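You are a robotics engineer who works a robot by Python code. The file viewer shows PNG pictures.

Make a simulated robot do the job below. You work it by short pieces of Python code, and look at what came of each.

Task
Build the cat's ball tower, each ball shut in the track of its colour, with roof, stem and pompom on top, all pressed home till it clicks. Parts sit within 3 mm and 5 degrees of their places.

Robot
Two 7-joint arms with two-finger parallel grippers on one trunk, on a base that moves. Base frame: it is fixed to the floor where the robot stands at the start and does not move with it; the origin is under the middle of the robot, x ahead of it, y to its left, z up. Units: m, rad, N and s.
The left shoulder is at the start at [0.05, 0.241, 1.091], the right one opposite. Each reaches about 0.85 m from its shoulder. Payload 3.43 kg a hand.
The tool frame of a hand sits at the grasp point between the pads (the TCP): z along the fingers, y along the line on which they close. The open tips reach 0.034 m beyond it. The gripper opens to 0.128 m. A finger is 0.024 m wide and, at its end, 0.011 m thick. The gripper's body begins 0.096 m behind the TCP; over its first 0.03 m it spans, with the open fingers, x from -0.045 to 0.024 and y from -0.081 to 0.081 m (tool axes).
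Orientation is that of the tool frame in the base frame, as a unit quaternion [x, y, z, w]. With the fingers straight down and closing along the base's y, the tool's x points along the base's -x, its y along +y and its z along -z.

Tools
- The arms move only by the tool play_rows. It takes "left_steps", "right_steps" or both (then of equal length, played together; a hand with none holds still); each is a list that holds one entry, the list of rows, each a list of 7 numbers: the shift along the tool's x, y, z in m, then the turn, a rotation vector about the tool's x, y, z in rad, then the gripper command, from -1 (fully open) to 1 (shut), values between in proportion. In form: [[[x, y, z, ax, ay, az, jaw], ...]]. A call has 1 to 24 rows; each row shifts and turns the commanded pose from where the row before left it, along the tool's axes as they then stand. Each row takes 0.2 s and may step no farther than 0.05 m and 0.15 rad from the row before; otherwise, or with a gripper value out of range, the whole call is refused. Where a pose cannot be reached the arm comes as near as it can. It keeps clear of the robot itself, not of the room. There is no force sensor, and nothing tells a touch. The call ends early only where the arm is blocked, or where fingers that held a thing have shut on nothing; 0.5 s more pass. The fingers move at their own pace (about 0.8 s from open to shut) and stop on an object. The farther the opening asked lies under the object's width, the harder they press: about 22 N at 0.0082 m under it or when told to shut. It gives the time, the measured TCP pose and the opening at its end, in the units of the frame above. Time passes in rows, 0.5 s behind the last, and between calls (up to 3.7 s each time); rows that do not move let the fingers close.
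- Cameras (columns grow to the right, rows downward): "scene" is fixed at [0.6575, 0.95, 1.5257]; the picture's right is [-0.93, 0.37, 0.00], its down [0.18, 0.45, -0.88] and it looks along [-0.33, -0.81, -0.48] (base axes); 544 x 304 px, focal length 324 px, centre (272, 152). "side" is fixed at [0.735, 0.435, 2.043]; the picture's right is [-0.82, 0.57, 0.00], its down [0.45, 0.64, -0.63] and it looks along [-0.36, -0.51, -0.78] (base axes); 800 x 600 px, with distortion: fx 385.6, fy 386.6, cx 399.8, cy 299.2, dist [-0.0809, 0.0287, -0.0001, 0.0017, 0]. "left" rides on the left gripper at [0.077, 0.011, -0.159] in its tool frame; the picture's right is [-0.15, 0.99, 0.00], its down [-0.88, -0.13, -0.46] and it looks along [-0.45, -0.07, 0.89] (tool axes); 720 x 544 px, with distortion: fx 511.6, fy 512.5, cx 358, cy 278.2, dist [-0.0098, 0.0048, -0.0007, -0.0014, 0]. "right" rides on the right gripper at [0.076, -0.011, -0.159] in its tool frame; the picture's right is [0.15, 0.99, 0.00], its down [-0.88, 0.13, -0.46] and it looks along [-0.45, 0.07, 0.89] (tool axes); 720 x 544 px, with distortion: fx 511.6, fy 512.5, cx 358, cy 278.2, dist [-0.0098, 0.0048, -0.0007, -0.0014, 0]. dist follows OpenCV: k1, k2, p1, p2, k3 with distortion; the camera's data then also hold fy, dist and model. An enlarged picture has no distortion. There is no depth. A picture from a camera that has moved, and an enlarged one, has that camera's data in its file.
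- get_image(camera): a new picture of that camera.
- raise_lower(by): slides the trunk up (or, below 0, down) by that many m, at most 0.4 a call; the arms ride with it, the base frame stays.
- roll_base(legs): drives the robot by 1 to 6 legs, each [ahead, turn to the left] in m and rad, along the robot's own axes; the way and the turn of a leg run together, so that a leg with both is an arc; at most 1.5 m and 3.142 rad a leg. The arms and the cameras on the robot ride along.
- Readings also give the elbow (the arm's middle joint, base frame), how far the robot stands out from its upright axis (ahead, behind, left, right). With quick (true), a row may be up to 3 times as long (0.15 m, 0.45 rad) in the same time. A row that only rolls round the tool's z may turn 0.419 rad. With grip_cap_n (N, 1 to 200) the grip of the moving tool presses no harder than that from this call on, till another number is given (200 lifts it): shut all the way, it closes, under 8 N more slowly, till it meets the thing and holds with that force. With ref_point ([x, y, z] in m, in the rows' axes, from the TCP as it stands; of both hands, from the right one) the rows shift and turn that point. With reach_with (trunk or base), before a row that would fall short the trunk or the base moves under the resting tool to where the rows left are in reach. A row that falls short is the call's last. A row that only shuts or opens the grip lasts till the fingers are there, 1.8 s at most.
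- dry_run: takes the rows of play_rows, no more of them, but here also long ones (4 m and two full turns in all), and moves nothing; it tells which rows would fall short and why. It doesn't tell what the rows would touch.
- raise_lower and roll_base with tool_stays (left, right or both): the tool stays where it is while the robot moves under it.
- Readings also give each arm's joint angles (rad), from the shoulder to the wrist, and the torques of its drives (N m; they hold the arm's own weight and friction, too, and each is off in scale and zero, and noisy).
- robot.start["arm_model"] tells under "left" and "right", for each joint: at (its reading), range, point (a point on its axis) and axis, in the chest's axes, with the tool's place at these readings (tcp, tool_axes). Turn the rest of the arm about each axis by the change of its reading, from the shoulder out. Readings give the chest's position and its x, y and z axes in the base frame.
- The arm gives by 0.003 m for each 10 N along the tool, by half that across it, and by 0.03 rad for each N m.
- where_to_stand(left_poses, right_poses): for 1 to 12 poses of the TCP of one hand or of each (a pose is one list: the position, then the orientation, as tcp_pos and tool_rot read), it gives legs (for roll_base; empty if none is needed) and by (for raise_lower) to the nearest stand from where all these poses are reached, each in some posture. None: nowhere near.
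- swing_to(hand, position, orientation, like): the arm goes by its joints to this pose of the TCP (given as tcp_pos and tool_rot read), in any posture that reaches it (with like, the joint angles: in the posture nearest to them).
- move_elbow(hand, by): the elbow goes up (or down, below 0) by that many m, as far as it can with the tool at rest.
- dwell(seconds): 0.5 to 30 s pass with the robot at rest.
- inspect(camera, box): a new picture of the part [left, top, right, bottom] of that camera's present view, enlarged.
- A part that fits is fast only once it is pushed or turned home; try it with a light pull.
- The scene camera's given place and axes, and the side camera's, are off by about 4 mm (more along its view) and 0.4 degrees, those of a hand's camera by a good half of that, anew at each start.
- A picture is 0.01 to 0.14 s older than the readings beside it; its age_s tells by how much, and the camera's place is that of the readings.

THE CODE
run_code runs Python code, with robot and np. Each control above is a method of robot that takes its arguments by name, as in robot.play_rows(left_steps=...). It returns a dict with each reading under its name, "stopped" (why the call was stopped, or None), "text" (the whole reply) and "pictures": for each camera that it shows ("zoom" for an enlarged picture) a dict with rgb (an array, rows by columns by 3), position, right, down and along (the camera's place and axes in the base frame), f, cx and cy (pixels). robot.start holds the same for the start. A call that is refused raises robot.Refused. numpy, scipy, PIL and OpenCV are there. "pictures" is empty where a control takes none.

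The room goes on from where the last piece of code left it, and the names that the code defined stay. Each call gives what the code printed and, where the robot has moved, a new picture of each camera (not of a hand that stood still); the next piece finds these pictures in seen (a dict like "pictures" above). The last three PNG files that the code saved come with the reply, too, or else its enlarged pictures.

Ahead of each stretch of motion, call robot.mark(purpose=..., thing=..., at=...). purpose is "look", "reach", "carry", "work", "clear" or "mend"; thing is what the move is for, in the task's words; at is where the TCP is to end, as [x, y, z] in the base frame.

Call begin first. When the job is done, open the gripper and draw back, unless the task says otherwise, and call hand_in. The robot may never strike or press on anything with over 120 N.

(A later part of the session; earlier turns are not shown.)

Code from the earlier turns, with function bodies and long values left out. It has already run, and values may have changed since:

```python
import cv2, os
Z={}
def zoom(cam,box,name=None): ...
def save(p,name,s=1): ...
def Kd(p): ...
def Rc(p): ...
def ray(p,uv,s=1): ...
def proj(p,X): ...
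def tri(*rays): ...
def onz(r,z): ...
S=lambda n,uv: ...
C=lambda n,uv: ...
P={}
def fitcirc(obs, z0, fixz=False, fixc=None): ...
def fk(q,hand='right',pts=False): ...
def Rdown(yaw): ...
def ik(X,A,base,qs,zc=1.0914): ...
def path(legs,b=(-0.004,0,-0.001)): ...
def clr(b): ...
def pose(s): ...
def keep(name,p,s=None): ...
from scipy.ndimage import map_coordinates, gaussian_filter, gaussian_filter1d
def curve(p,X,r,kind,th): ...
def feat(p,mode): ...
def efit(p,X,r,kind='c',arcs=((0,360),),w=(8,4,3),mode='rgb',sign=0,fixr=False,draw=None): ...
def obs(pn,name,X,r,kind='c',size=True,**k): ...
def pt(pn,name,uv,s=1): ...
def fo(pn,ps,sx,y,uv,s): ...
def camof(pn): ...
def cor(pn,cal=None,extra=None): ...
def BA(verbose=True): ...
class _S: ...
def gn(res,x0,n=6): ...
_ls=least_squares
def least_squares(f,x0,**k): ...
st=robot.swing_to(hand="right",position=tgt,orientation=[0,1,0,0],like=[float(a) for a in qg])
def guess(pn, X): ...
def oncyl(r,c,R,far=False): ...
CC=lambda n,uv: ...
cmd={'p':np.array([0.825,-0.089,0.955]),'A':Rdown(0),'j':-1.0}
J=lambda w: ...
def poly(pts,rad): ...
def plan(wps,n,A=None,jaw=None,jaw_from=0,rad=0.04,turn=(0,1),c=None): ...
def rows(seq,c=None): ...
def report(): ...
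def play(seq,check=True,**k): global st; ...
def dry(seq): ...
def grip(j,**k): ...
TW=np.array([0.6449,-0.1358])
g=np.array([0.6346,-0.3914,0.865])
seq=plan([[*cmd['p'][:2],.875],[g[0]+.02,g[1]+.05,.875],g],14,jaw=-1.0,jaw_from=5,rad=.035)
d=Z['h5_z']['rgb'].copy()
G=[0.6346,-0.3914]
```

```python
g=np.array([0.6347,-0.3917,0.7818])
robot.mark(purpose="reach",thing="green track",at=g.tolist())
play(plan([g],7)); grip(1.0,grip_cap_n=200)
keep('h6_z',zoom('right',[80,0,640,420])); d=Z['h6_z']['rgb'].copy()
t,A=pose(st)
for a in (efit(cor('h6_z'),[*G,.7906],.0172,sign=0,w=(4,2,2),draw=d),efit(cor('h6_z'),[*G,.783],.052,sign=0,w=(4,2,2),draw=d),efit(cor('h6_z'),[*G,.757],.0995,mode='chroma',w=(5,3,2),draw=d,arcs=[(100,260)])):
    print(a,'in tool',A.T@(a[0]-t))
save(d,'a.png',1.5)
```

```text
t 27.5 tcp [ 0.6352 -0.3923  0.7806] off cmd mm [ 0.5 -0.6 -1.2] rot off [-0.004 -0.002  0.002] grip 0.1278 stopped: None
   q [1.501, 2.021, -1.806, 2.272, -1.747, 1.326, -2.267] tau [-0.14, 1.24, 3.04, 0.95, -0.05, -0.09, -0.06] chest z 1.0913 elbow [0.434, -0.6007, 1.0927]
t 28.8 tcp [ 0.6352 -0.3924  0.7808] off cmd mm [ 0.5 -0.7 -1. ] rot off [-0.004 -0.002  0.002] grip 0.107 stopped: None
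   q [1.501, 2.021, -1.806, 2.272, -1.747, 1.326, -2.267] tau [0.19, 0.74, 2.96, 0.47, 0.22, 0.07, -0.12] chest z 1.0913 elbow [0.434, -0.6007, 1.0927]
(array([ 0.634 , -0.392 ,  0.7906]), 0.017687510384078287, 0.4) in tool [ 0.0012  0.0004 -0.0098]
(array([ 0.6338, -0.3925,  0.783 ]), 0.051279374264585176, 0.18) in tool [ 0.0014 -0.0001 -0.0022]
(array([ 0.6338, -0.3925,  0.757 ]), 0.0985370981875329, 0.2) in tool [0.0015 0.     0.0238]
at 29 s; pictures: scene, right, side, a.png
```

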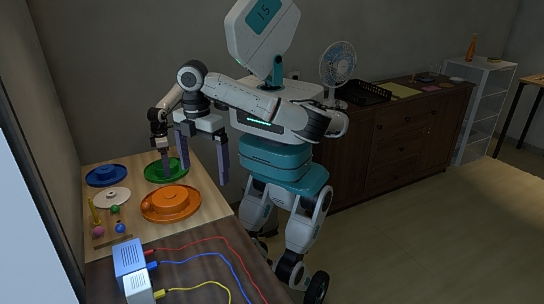

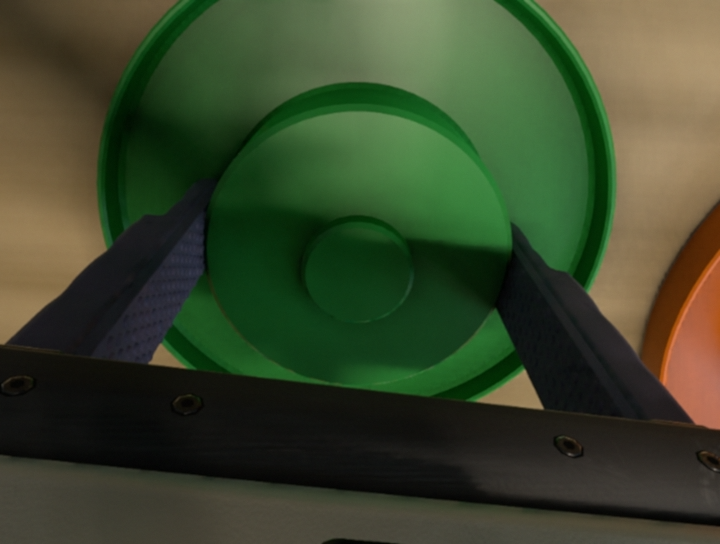

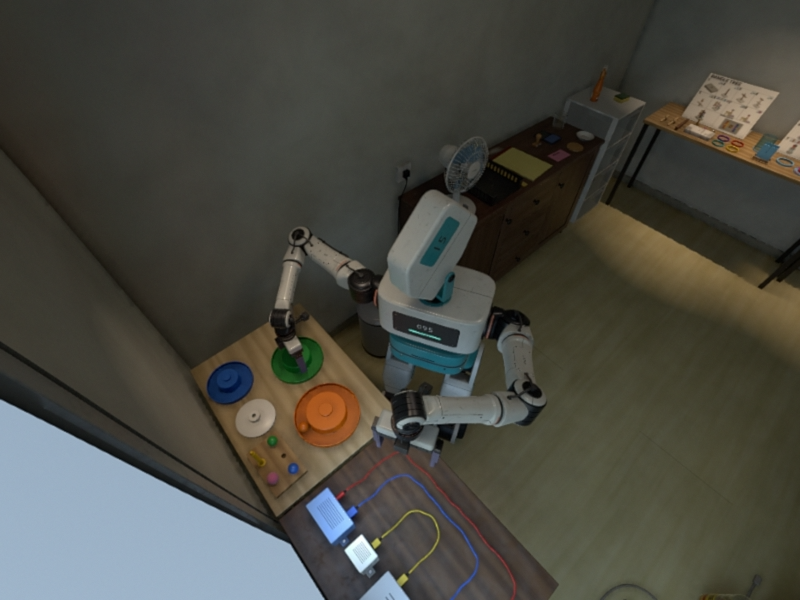

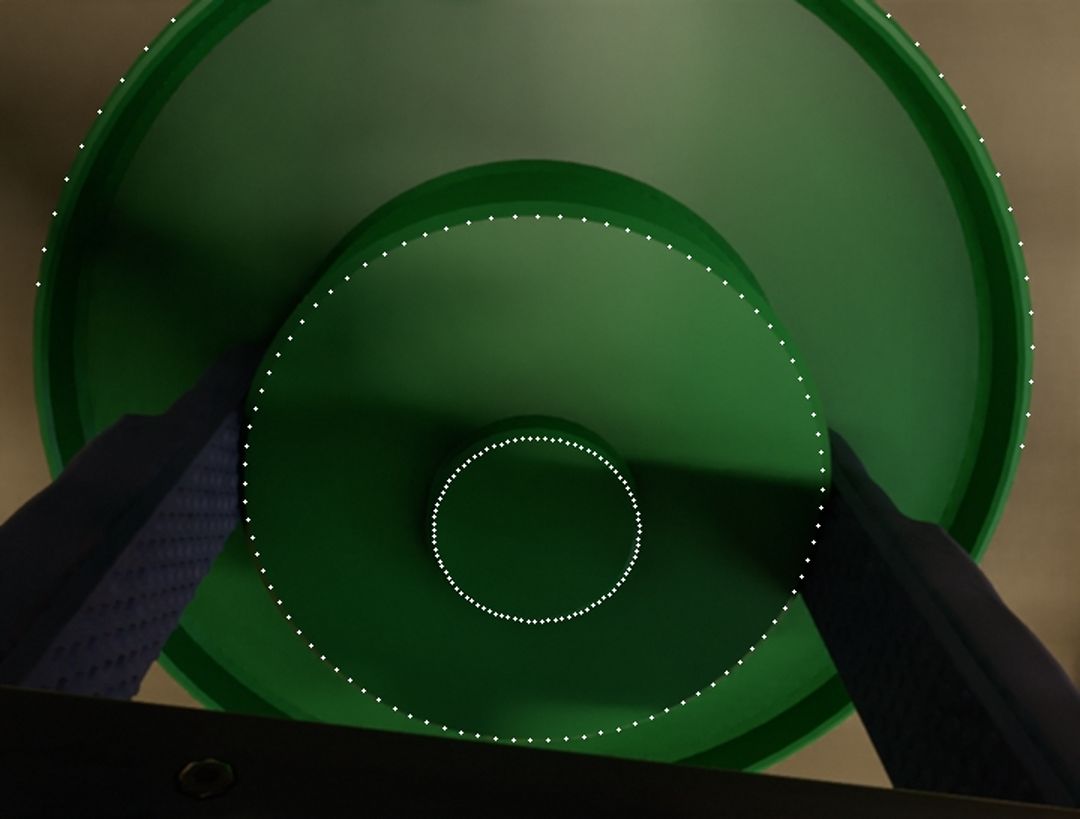

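```python
TW=np.array([0.6451,-0.1361])
g=np.array([TW[0]+0.0003,TW[1]+0.0004,0.8375])
robot.mark(purpose="carry",thing="green track",at=[g[0],g[1],0.825])
play(plan([[*cmd['p'][:2],.858],[*g[:2],.858],g],16,rad=[.04,.02]))
def shots(tag,hbox=(80,0,640,420),sbox=(258,358,391,458),cbox=(118,160,220,226)):
    keep('h'+tag,zoom('right',hbox)); keep('s'+tag,zoom('side',sbox)); keep('c'+tag,zoom('scene',cbox))
shots('7')
save(Z['s7'],'a.png',1.5);save(Z['c7'],'b.png',2)
```

```text
t 32.3 tcp [ 0.6449 -0.136   0.8377] off cmd mm [-0.5 -0.3  0.2] rot off [-0.002 -0.002  0.   ] grip 0.107 stopped: None
   q [1.545, 1.129, -1.604, 2.159, -1.614, 1.532, -1.504] tau [7.92, 0.76, 3.86, 0.49, -0.08, -0.1, -0.09] chest z 1.0907 elbow [0.6433, -0.4381, 1.0841]
at 32 s; pictures: scene, right, side, a.png, b.png
```

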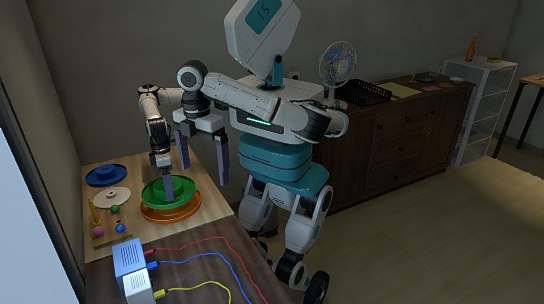

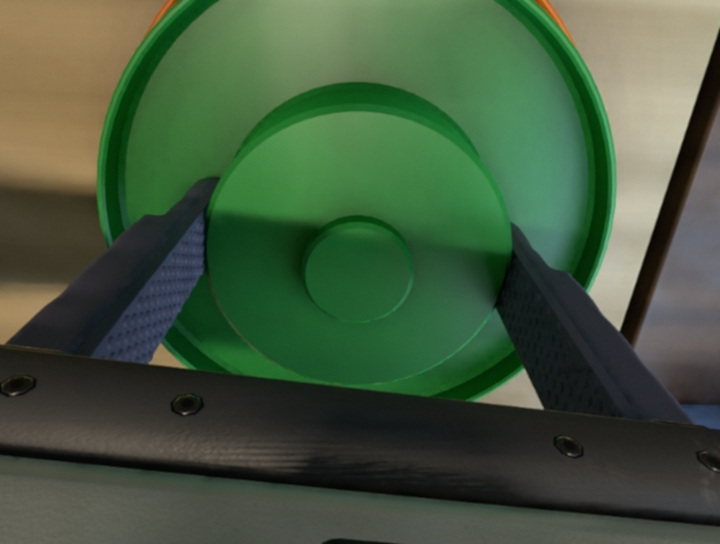

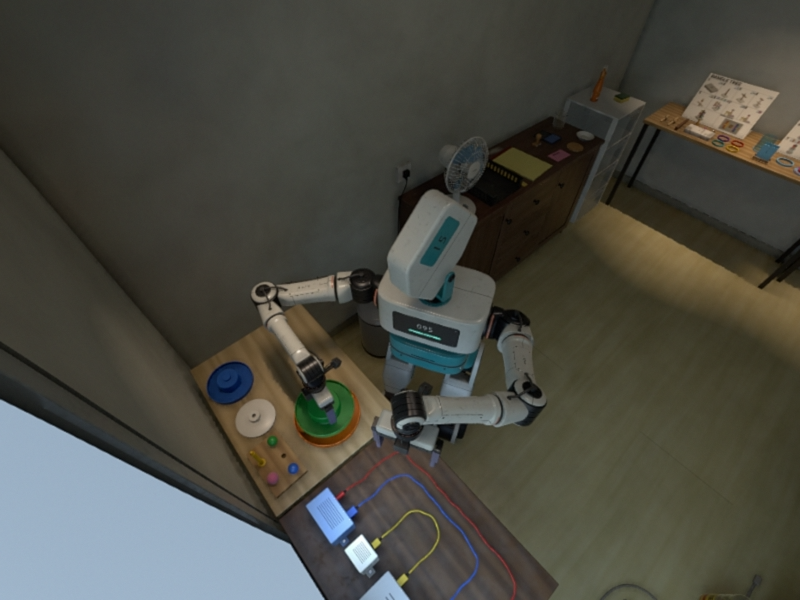

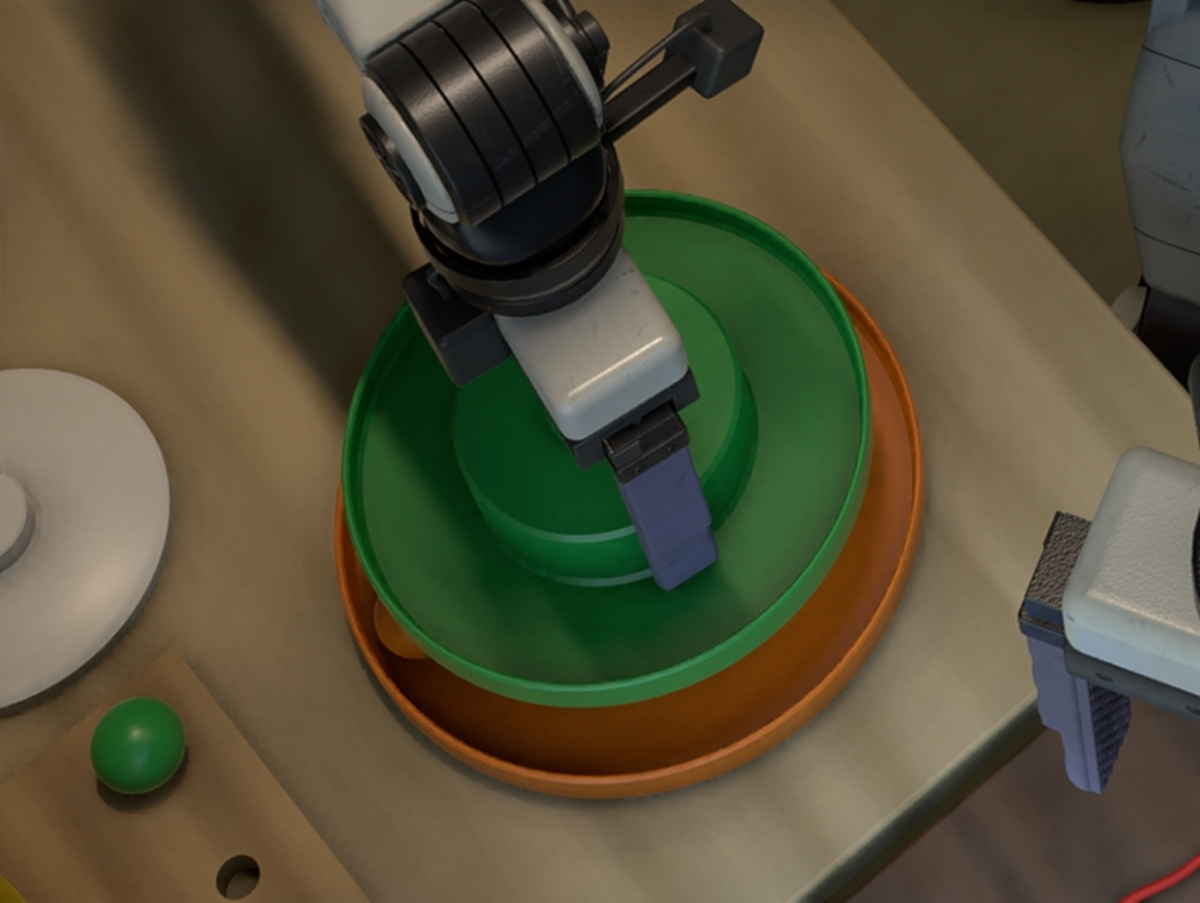

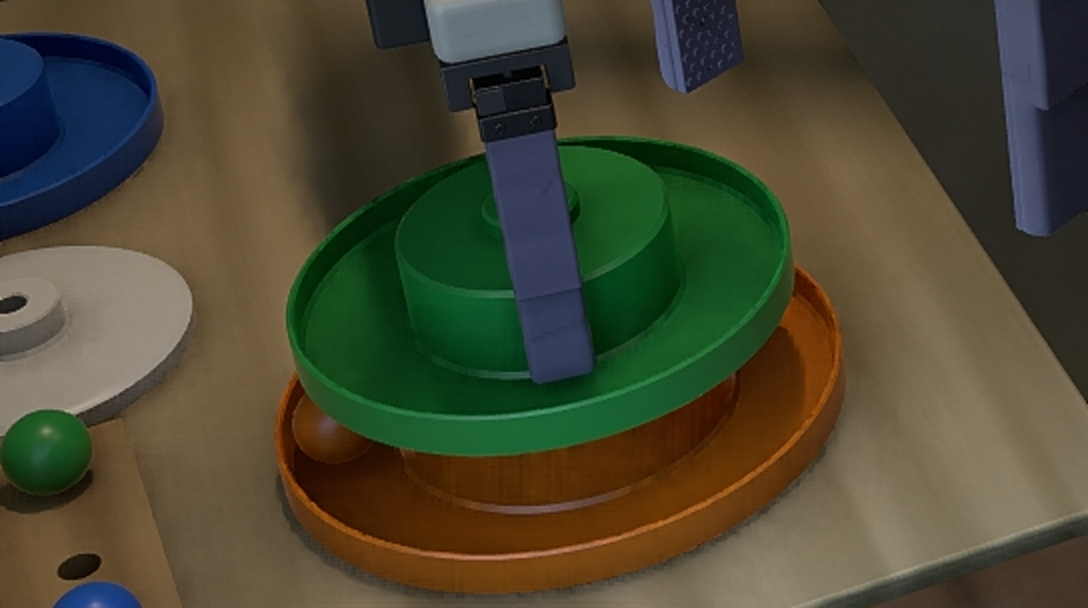

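```python
def silfit(pns,X,r,h,free='xyz',w=(5,3,2),draw=False,mode='chroma',near_only=False):
    # cylinder: bottom centre X, radius r, height h; outline = far half of top + near half of bottom
    q=np.r_[X,r,h].astype(float); idx=['xyzrh'.index(c) for c in free]; ps=[cor(n) for n in pns]; ims=[feat(p,mode) for p in ps]
    def pts(p,q,th,top): return proj(p,np.c_[q[0]+q[3]*np.cos(th),q[1]+q[3]*np.sin(th),q[2]+q[4]*top])
    for ww in w:
        E=[]
        for p,im in zip(ps,ims):
            a0=np.arctan2(p['position'][1]-q[1],p['position'][0]-q[0])
            da=np.radians(np.r_[np.arange(-76,77,1.5),[] if near_only else np.arange(92,269,1.5)]); th=a0+da; top=(np.abs(da)>1.5)*1.
            uv=pts(p,q,th,top);t=pts(p,q,th+.01,top)-uv;n=np.c_[t[:,1],-t[:,0]];n/=np.linalg.norm(n,axis=1)[:,None]
            s=np.arange(-ww-2,ww+2.01,.1);pp=uv[:,None]+n[:,None]*s[None,:,None]
            pr=np.stack([map_coordinates(im[...,c],[pp[...,1],pp[...,0]],order=1,mode='nearest') for c in range(3)],-1)
            g=np.linalg.norm(gaussian_filter1d(pr,6,axis=1,order=1,mode='nearest'),axis=2)*10; g[:,abs(s)>ww]=0
            k=g.argmax(1); ok=(g.max(1)>(4 if mode=='chroma' else 3))&(abs(s[k])<ww-.15)
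            E.append((th[ok],top[ok],(uv+n*s[k][:,None])[ok],n[ok]))
        def f(u):
            qq=q.copy();qq[idx]=u
            return np.concatenate([((pts(p,qq,th,top)-e)*n).sum(1) for p,(th,top,e,n) in zip(ps,E)])
        so=_ls(f,q[idx],loss='cauchy',f_scale=max(.4,ww/5),x_scale=1e-3);q[idx]=so.x
    return q.round(4),len(so.fun),round(float(np.median(abs(so.fun))),2)
print('orange start',silfit(['s_or','c_og'],[*TW,.740],.1143,.017,'xyzrh'))
print('green start',silfit(['s_bg','c_og'],[*G,.740],.0995,.017,'xyzrh'))
print('green now',silfit(['s7','c7'],[*TW,.796],.0995,.017,'xyzrh'))
print('orange now',silfit(['s7','c7'],[*TW,.740],.1143,.017,'xyz',near_only=True))
t,A=pose(st); dz=t[2]-.7825
for a in (efit(cor('h7'),[*TW,.783+dz],.052,w=(4,2,2)),efit(cor('h7'),[*TW,.757+dz],.0995,mode='chroma',w=(5,3,2),arcs=[(100,260)]),efit(cor('h7'),[*TW,.757],.1143,mode='chroma',w=(4,3,2),arcs=[(120,240)],fixr=True)):
    print(a,'in tool',A.T@(a[0]-t))
```

```text
orange start (array([ 0.6446, -0.1378,  0.7397,  0.1154,  0.0144]), 432, 0.23)
green start (array([ 0.6352, -0.3907,  0.7397,  0.0978,  0.018 ]), 395, 0.22)
green now (array([ 0.6449, -0.1379,  0.795 ,  0.1001,  0.0152]), 385, 0.19)
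orange now (array([ 0.6448, -0.1365,  0.7396,  0.1143,  0.017 ]), 204, 0.19)
(array([ 0.644 , -0.1362,  0.8382]), 0.05164291540378371, 0.23) in tool [ 0.0009 -0.0002 -0.0005]
(array([ 0.644 , -0.1363,  0.8122]), 0.09928727826036962, 0.03) in tool [ 0.0009 -0.0002  0.0255]
(array([ 0.6453, -0.1368,  0.757 ]), 0.1143, 0.86) in tool [-0.0002 -0.0007  0.0807]
at 32 s; pictures: none, as the robot has not moved
```

```python
def force(s,s0):
    q=np.array(s['right_joint angles']); Jm=np.stack([(fk(q+1e-5*e)[0]-fk(q)[0])/1e-5 for e in np.eye(7)],1)
    dt=np.array(s['right_joint torques'])-np.array(s0['right_joint torques'])
    return (np.array(s['chest axes']).T@np.linalg.lstsq(Jm.T,dt,rcond=None)[0]).round(1)
s0=st
g=cmd['p']+[0,0,-0.0195]
robot.mark(purpose="work",thing="green track",at=[g[0],g[1],0.8255])
play(plan([g],9)); print('force',force(st,s0))
shots('8')
print('green now',silfit(['s8','c8'],[*TW,.784],.1001,.0152,'xyz'))
print('orange now',silfit(['s8','c8'],[*TW,.740],.1143,.017,'xyz',near_only=True))
save(Z['c8'],'b.png',2)
```

```text
t 34.2 tcp [ 0.6445 -0.1361  0.8261] off cmd mm [-0.9 -0.4  8.1] rot off [-0.002 -0.002  0.002] grip 0.107 stopped: None
   q [1.517, 1.126, -1.613, 2.15, -1.642, 1.51, -1.508] tau [3.43, 0.77, -0.19, -1.2, -0.88, -0.25, -0.02] chest z 1.0908 elbow [0.6442, -0.4345, 1.0845]
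force [  3.9   1.6 -17.4]
green now (array([ 0.645 , -0.1373,  0.7844,  0.1001,  0.0152]), 380, 0.2)
orange now (array([ 0.6451, -0.1365,  0.7396,  0.1143,  0.017 ]), 203, 0.18)
at 34 s; pictures: scene, right, side, b.png
```

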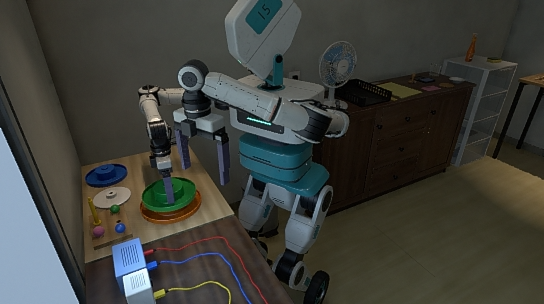

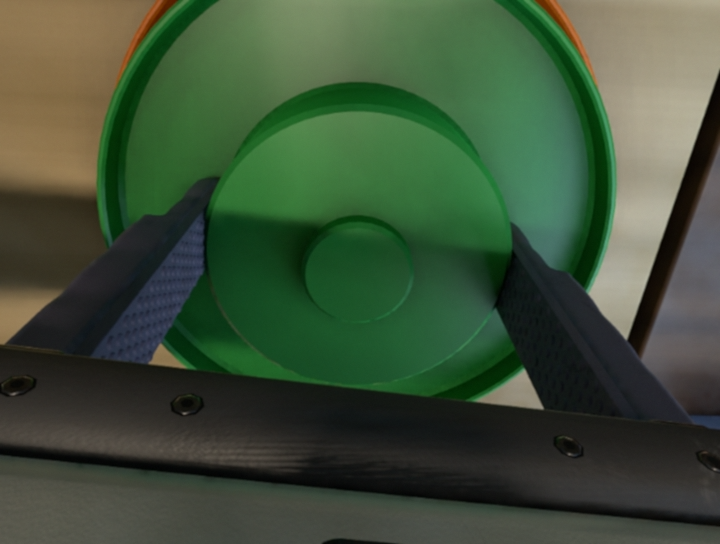

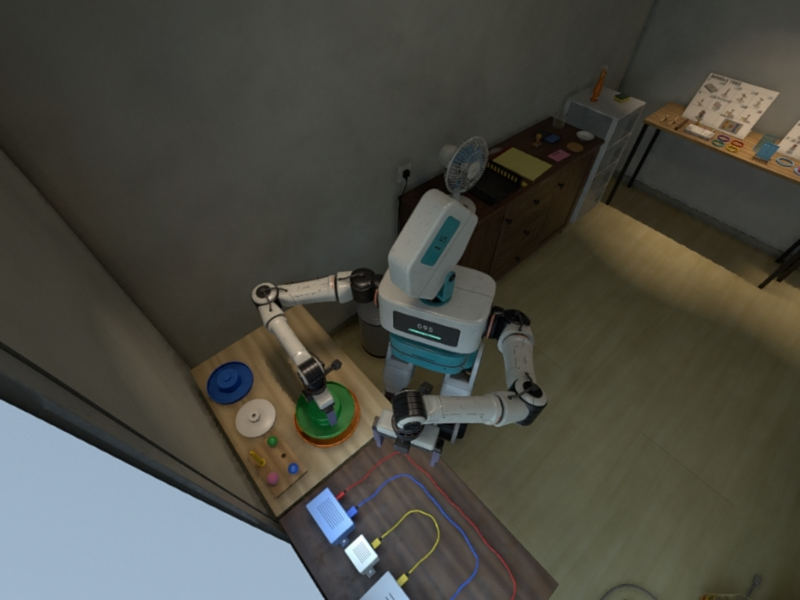

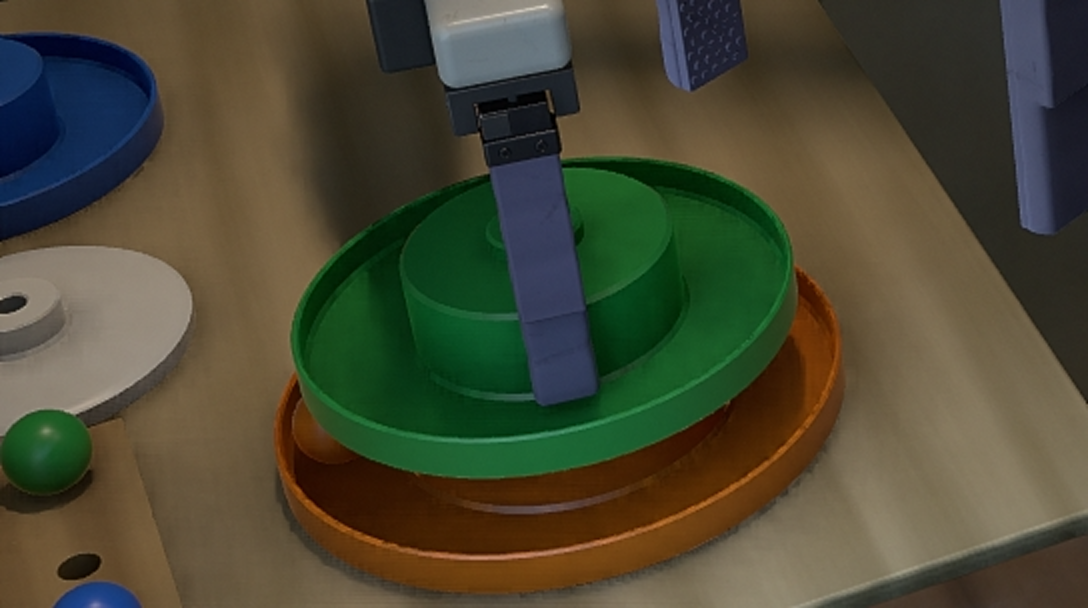

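```python
play(plan([cmd['p']+[0,0,-0.004]],3)); print('force',force(st,s0))
shots('9')
print('green now',silfit(['s9','c9'],[*TW,.784],.1001,.0152,'xyz'))
def shift(a,b,box):
    x0,y0,x1,y1=box; f=lambda n: cv2.cvtColor(Z[n]['rgb'],cv2.COLOR_RGB2GRAY).astype(np.float32)
    W=np.array([[1,0,x0],[0,1,y0]],np.float32)
    cc,W=cv2.findTransformECC(f(a)[y0:y1,x0:x1].copy(),f(b),W,cv2.MOTION_TRANSLATION,(3,200,1e-6),None,5)
    return (W[:,2]-[x0,y0]).round(2),round(cc,3)
print('scene px shift green',shift('c8','c9',(200,190,330,245)),'hand',shift('h8','h9',(200,80,520,450)),'mm/px',1.3/Z['c9']['f']*1000)
```

```text
t 35.2 tcp [ 0.6453 -0.1358  0.8249] off cmd mm [-0.1 -0.1 10.9] rot off [-0.002 -0.008 -0.004] grip 0.1069 stopped: None
   q [1.511, 1.124, -1.616, 2.15, -1.651, 1.504, -1.503] tau [1.83, 0.12, -0.89, -0.29, -0.48, -0.69, -0.16] chest z 1.0906 elbow [0.6451, -0.4317, 1.08]
force [  1.4   2.9 -20.6]
green now (array([ 0.6451, -0.137 ,  0.7844,  0.1001,  0.0152]), 385, 0.19)
scene px shift green (array([-0.25,  0.32]), 0.994) hand (array([0.17, 0.35]), 0.996) mm/px 0.8717226580835513
at 35 s; pictures: scene, side, 060_zoom.png, 061_zoom.png, 062_zoom.png
```

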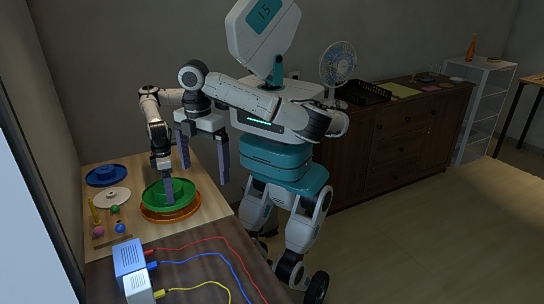

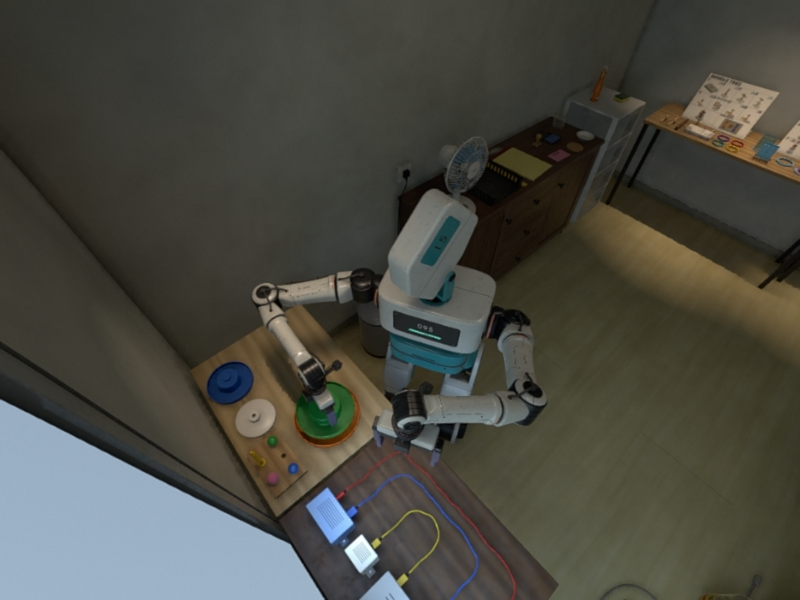

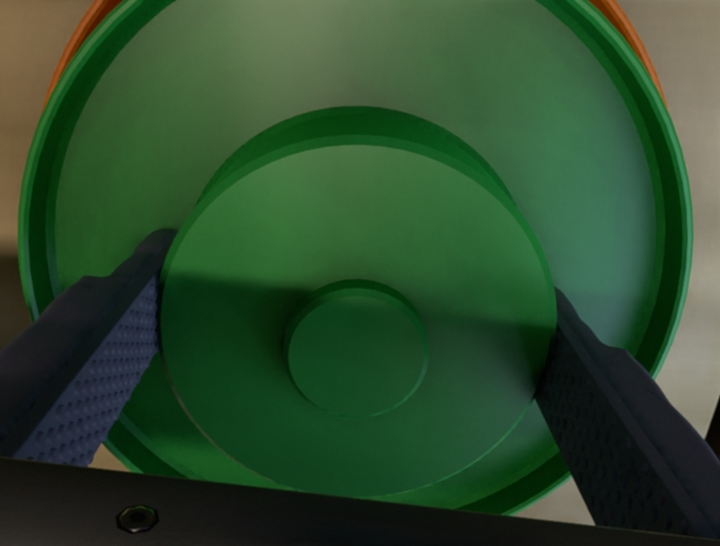

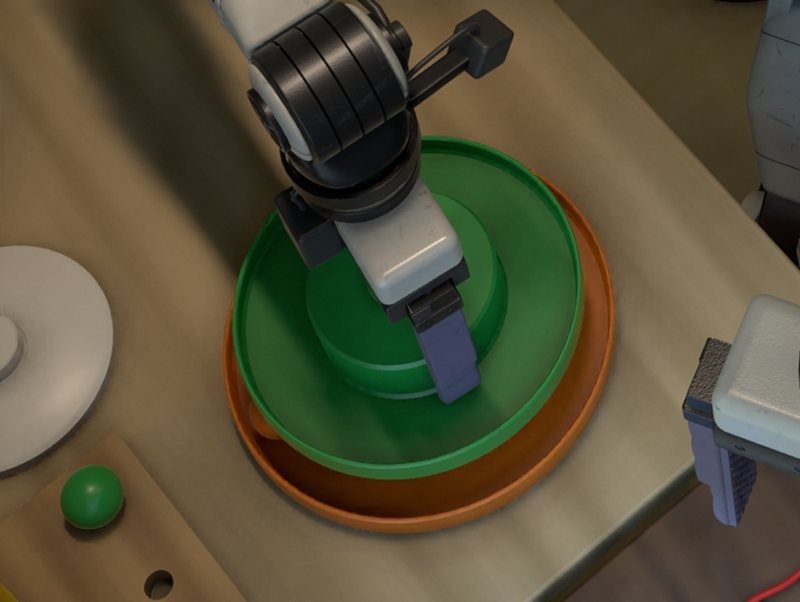

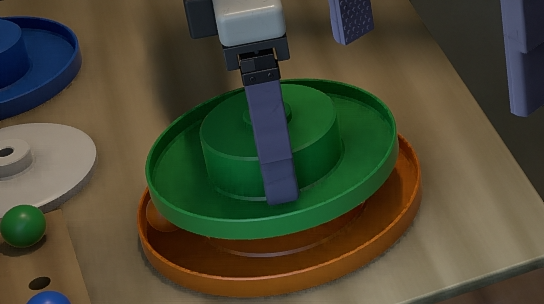

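```python
g=np.r_[cmd['p'][:2],0.8297]
robot.mark(purpose="work",thing="green track",at=g.tolist())
play(plan([g],5)); print('force',force(st,s0))
shots('10')
print('green now',silfit(['s10','c10'],[*TW,.786],.1001,.0152,'xyz'))
print('orange now',silfit(['s10','c10'],[*TW,.742],.1143,.017,'xyz',near_only=True))
print('green',shift('c9','c10',(200,190,330,245)),'orange',shift('c9','c10',(170,262,360,300)),'hand',shift('h9','h10',(200,80,520,450)))
save(np.vstack([Z['c9']['rgb'],Z['c10']['rgb']]),'a.png',1.5)
```

```text
t 36.4 tcp [ 0.6443 -0.1372  0.8282] off cmd mm [-1.1 -1.5 -1.5] rot off [-0.002 -0.002  0.   ] grip 0.1069 stopped: None
   q [1.518, 1.129, -1.606, 2.155, -1.637, 1.518, -1.508] tau [9.28, 0.25, 4.71, -0.21, -0.02, -0.04, -0.02] chest z 1.0903 elbow [0.6443, -0.4362, 1.0808]
force [1.2 1.2 2.2]
green now (array([ 0.645 , -0.1382,  0.7884,  0.1001,  0.0152]), 382, 0.25)
orange now (array([ 0.645 , -0.1377,  0.7426,  0.1143,  0.017 ]), 200, 0.26)
green (array([-0.91, -4.77]), 0.992) orange (array([-0.  , -4.36]), 0.906) hand (array([-0.08,  0.21]), 0.998)
at 36 s; pictures: scene, right, side, a.png
```

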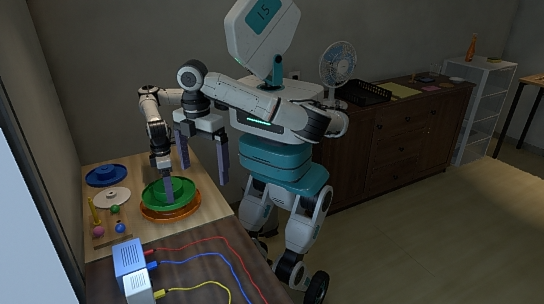

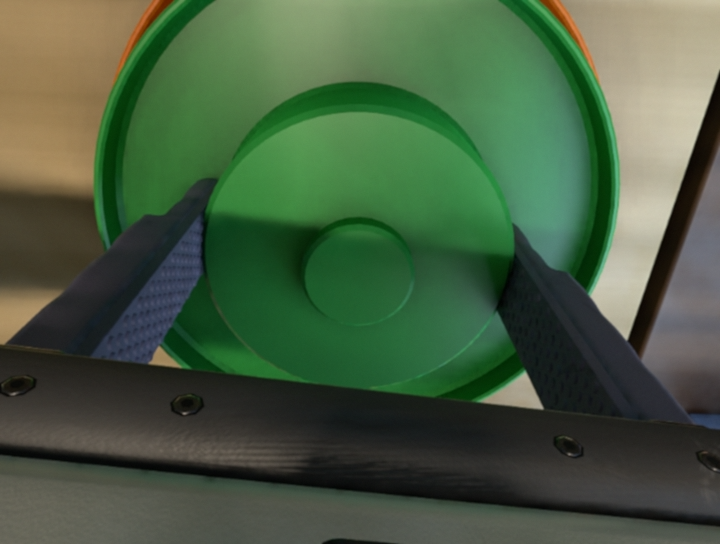

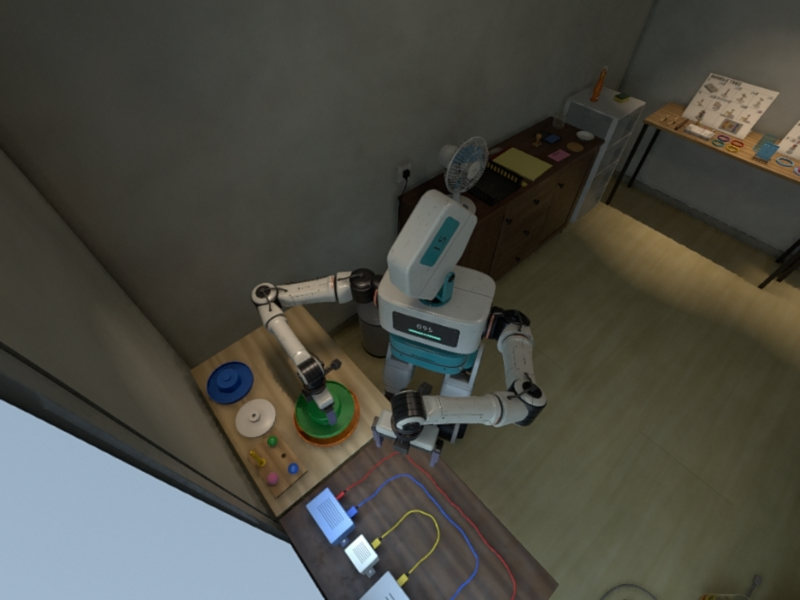

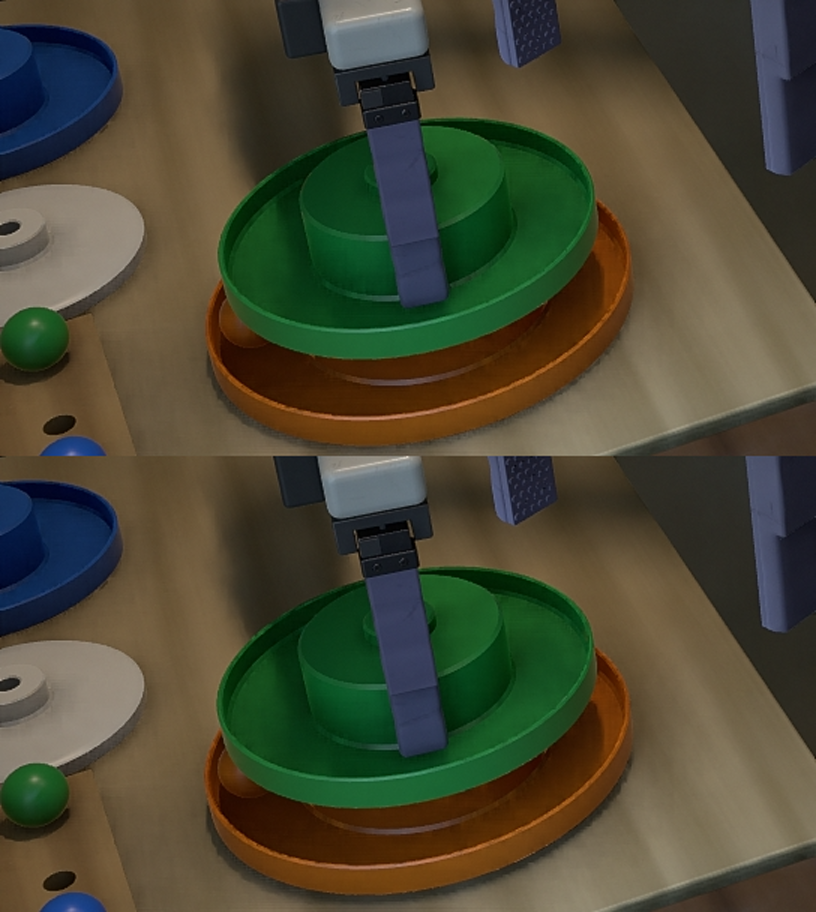

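```python
g=np.r_[cmd['p'][:2],0.8245]
robot.mark(purpose="work",thing="green track",at=g.tolist()); play(plan([g],3))
robot.mark(purpose="clear",thing="green track",at=[g[0],g[1],.895]); grip(J(.124))
b=P['gball']; g=np.array([b[0],b[1],b[2]+0.026])
robot.mark(purpose="reach",thing="green ball",at=g.tolist())
play(plan([[*cmd['p'][:2],.9],[*g[:2],.89],g],18,jaw=J(.048),jaw_from=6,rad=[.03,.045]))
keep('s11',zoom('side',(258,358,391,458))); keep('c11',zoom('scene',(118,160,220,226)))
print('green now',silfit(['s11','c11'],[*TW,.784],.1001,.0152,'xyz'))
print('orange now',silfit(['s11','c11'],[*TW,.74],.1143,.017,'xyz',near_only=True))
save(Z['c11'],'a.png',1.5)
```

```text
t 37.2 tcp [ 0.6449 -0.1356  0.8251] off cmd mm [-0.5  0.1  0.6] rot off [ 0.    -0.006 -0.002] grip 0.1069 stopped: None
   q [1.51, 1.126, -1.609, 2.154, -1.649, 1.51, -1.506] tau [8.36, 1.43, 3.76, 0.51, 0.0, -0.13, -0.01] chest z 1.0905 elbow [0.6451, -0.4351, 1.0808]
t 38.0 tcp [ 0.6452 -0.1359  0.8244] off cmd mm [-0.2 -0.2 -0.1] rot off [0.002 0.002 0.004] grip 0.124 stopped: None
   q [1.508, 1.133, -1.607, 2.152, -1.642, 1.504, -1.515] tau [7.5, 1.25, 3.43, -0.37, 0.1, -0.13, -0.11] chest z 1.0905 elbow [0.6412, -0.4393, 1.0828]
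t 42.1 tcp [ 0.8432 -0.1482  0.7963] off cmd mm [ 0.5 -0.4  0.2] rot off [-0.004 -0.002  0.002] grip 0.0478 stopped: None
   q [1.473, 0.955, -1.611, 1.337, -1.6, 1.442, -2.152] tau [11.14, 1.4, 3.89, -0.28, -0.01, -0.1, -0.07] chest z 1.0908 elbow [0.6621, -0.3863, 1.074]
green now (array([ 0.6455, -0.138 ,  0.7844,  0.1001,  0.0152]), 429, 0.16)
orange now (array([ 0.6457, -0.1373,  0.7396,  0.1143,  0.017 ]), 203, 0.19)
at 42 s; pictures: scene, right, side, a.png
```

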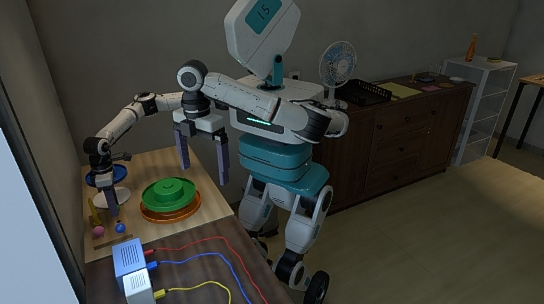

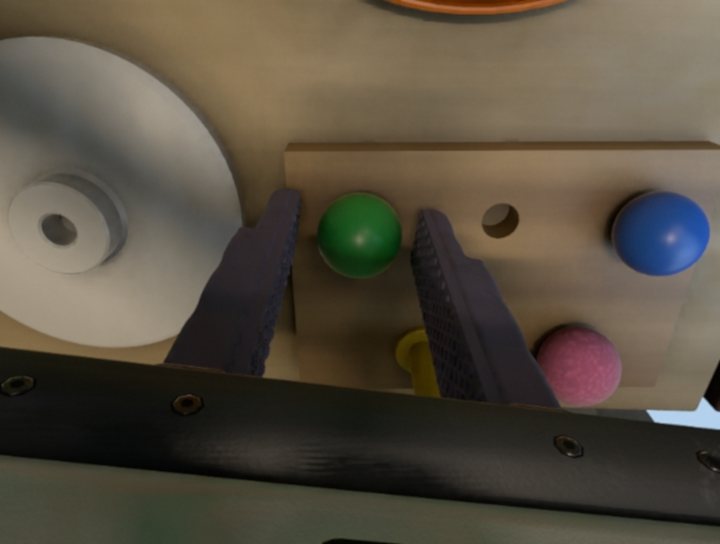

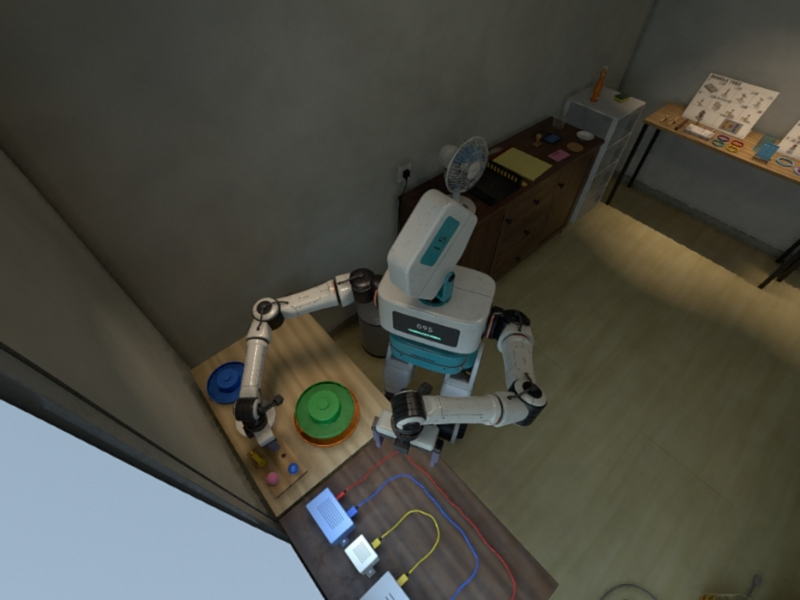

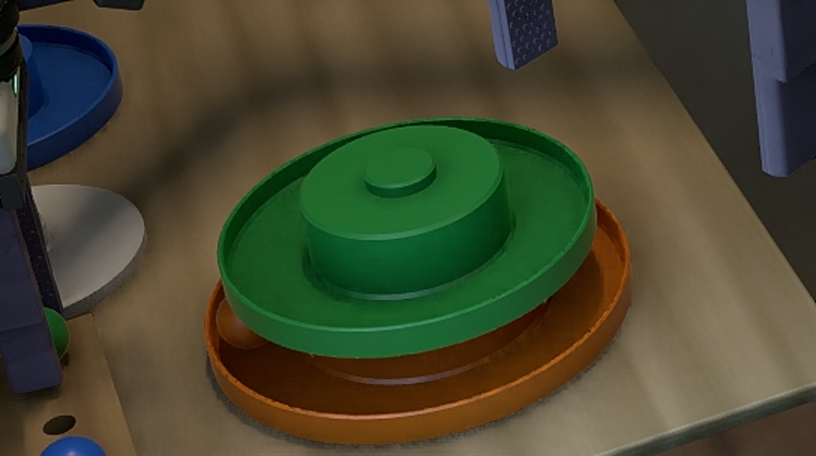

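```python
keep('h11',seen['right'])
obs('h11','gball',guess('h11',P['gball']),.0165,'s',mode='chroma',w=(4,3,2))
obs('h11','bball',guess('h11',P['bball']),.0165,'s',mode='chroma',w=(4,3,2))
obs('h11','roofhole',guess('h11',P['roofhole']),.0068,sign=1,w=(4,3,2))
robot.mark(purpose="reach",thing="green ball",at=cmd['p'].tolist())
grip(1.0,grip_cap_n=14)
TW=np.array([0.6457,-0.1367])
if 0.028<st['right_grip_width']<0.036:
    g=np.array([TW[0]+0.0745,TW[1],0.8312])
    seq=plan([[*cmd['p'][:2],.878],[*g[:2],.878],g],14,rad=[.04,.022])
    robot.mark(purpose="carry",thing="green ball",at=g.tolist()); play(seq)
    save(zoom('scene',[110,160,205,225]),'a.png',1.5)
```

```text
h11 gball [ 0.8433 -0.147   0.7701] 0.0161 0.25
h11 bball [ 0.8248 -0.0303  0.7699] 0.0164 0.21
h11 roofhole [ 0.8603 -0.2653  0.7669] 0.0067 0.22
t 43.2 tcp [ 0.8426 -0.1482  0.7961] off cmd mm [-0.1 -0.4  0. ] rot off [-0.002 -0.002  0.004] grip 0.0324 stopped: None
   q [1.473, 0.958, -1.611, 1.342, -1.6, 1.44, -2.152] tau [10.9, 1.62, 3.61, 0.13, -0.05, 0.02, -0.04] chest z 1.0908 elbow [0.6623, -0.3877, 1.0712]
t 46.3 tcp [ 0.7203 -0.137   0.8323] off cmd mm [ 0.1 -0.3  1.1] rot off [-0.004 -0.002  0.002] grip 0.0324 stopped: None
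   q [1.532, 1.103, -1.6, 1.888, -1.609, 1.515, -1.751] tau [8.36, 0.75, 3.6, -0.2, -0.07, -0.1, -0.08] chest z 1.0921 elbow [0.6447, -0.4271, 1.0845]
at 46 s; pictures: scene, right, side, a.png
```

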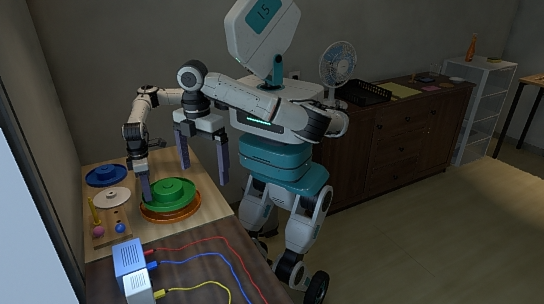

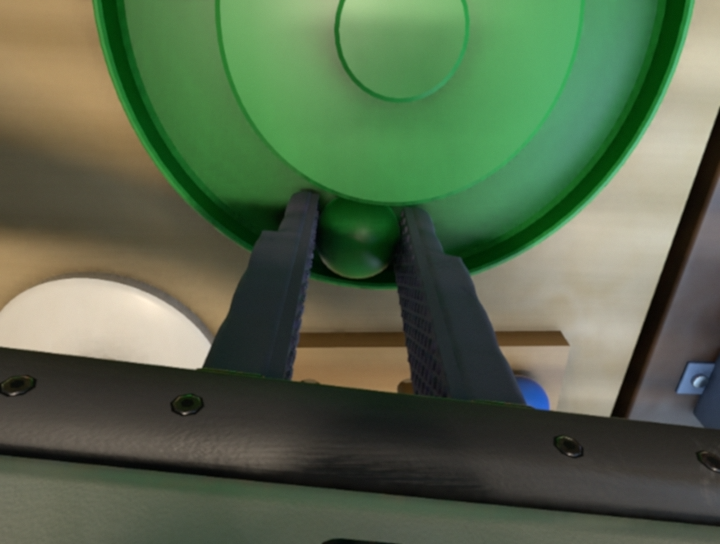

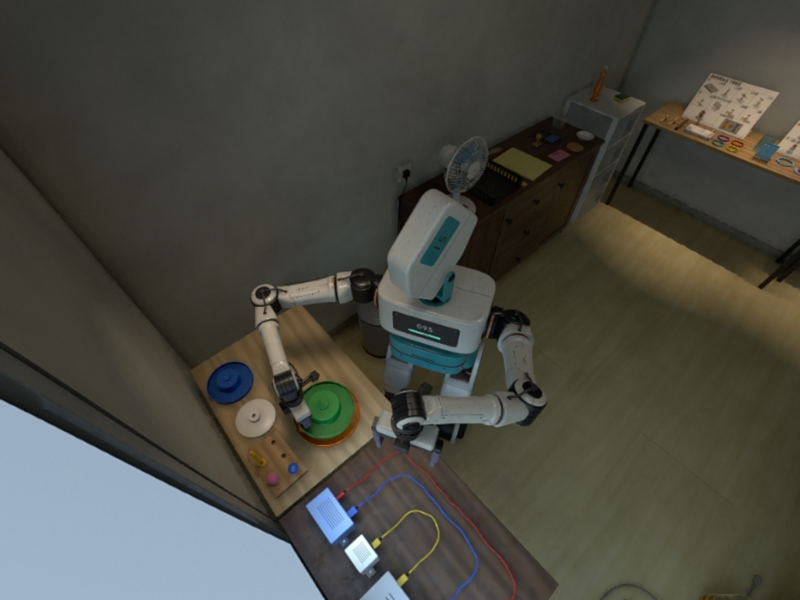

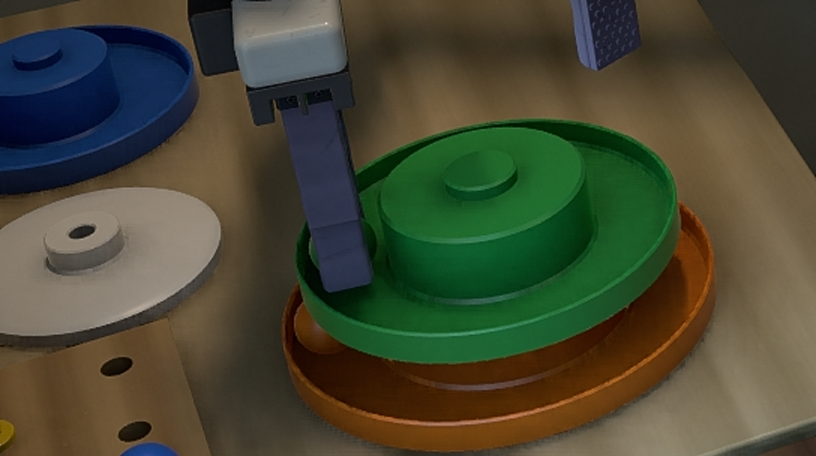

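```python
keep('h12',seen['right'])
print(efit(cor('h12'),[*TW,.834],.0175,arcs=[(-110,110)],sign=-1,w=(4,3,2)))
print(efit(cor('h12'),[*TW,.8265],.052,arcs=[(-100,100)],sign=-1,w=(4,3,2)))
print(efit(cor('h12'),[*TW,.8005],.0995,arcs=[(-100,-30),(30,100)],mode='chroma',w=(4,3,2)))
robot.mark(purpose="clear",thing="green ball",at=(cmd['p']+[0,0,.06]).tolist())
grip(J(.043))
B=[0.8853,-0.4473]; g=np.array([*B,0.7812])
seq=plan([[*cmd['p'][:2],.905],[*B,.885],g],20,A=Rdown(-0.12),jaw=J(.104),jaw_from=6,rad=[.03,.05],turn=(.12,.8)); dry(seq)
robot.mark(purpose="reach",thing="blue track",at=g.tolist()); play(seq)
keep('h13',zoom('right',[80,0,640,420])); d=Z['h13']['rgb'].copy(); t,A=pose(st)
for a in (efit(cor('h13'),[*B,.782],.0372,w=(6,3,2),draw=d),efit(cor('h13'),[*B,.756],.085,mode='chroma',w=(6,3,2),draw=d,arcs=[(100,260),(-30,30)])):
    print(a,'in tool',A.T@(a[0]-t))
save(d,'a.png')
```

```text
(array([ 0.6451, -0.1371,  0.834 ]), 0.01761883799110087, 0.01)
(array([ 0.6452, -0.1372,  0.8265]), 0.05213106976202752, 0.02)
(array([ 0.6448, -0.138 ,  0.8005]), 0.09937368589008458, 0.2)
t 47.1 tcp [ 0.7195 -0.1371  0.8305] off cmd mm [-0.7 -0.4 -0.7] rot off [-0.004 -0.002  0.002] grip 0.0427 stopped: None
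   q [1.531, 1.103, -1.602, 1.89, -1.611, 1.513, -1.749] tau [9.17, 0.58, 3.87, 0.07, 0.02, -0.06, -0.05] chest z 1.0921 elbow [0.6447, -0.4271, 1.0845]
every row is in reach
t 51.5 tcp [ 0.8852 -0.447   0.7807] off cmd mm [-0.1  0.3 -0.5] rot off [-0.002 -0.002  0.002] grip 0.1039 stopped: None
   q [1.428, 1.4, -1.663, 1.075, -1.482, 1.353, -2.751] tau [6.29, 2.46, 3.13, -0.95, -0.08, -0.06, 0.01] chest z 1.0917 elbow [0.596, -0.5047, 1.079]
(array([ 0.886 , -0.4483,  0.782 ]), 0.037341743918129486, 0.27) in tool [-0.001  -0.0012 -0.0013]
(array([ 0.8858, -0.4484,  0.756 ]), 0.0851846131847832, 0.19) in tool [-0.0007 -0.0013  0.0247]
at 52 s; pictures: scene, right, side, a.png
```

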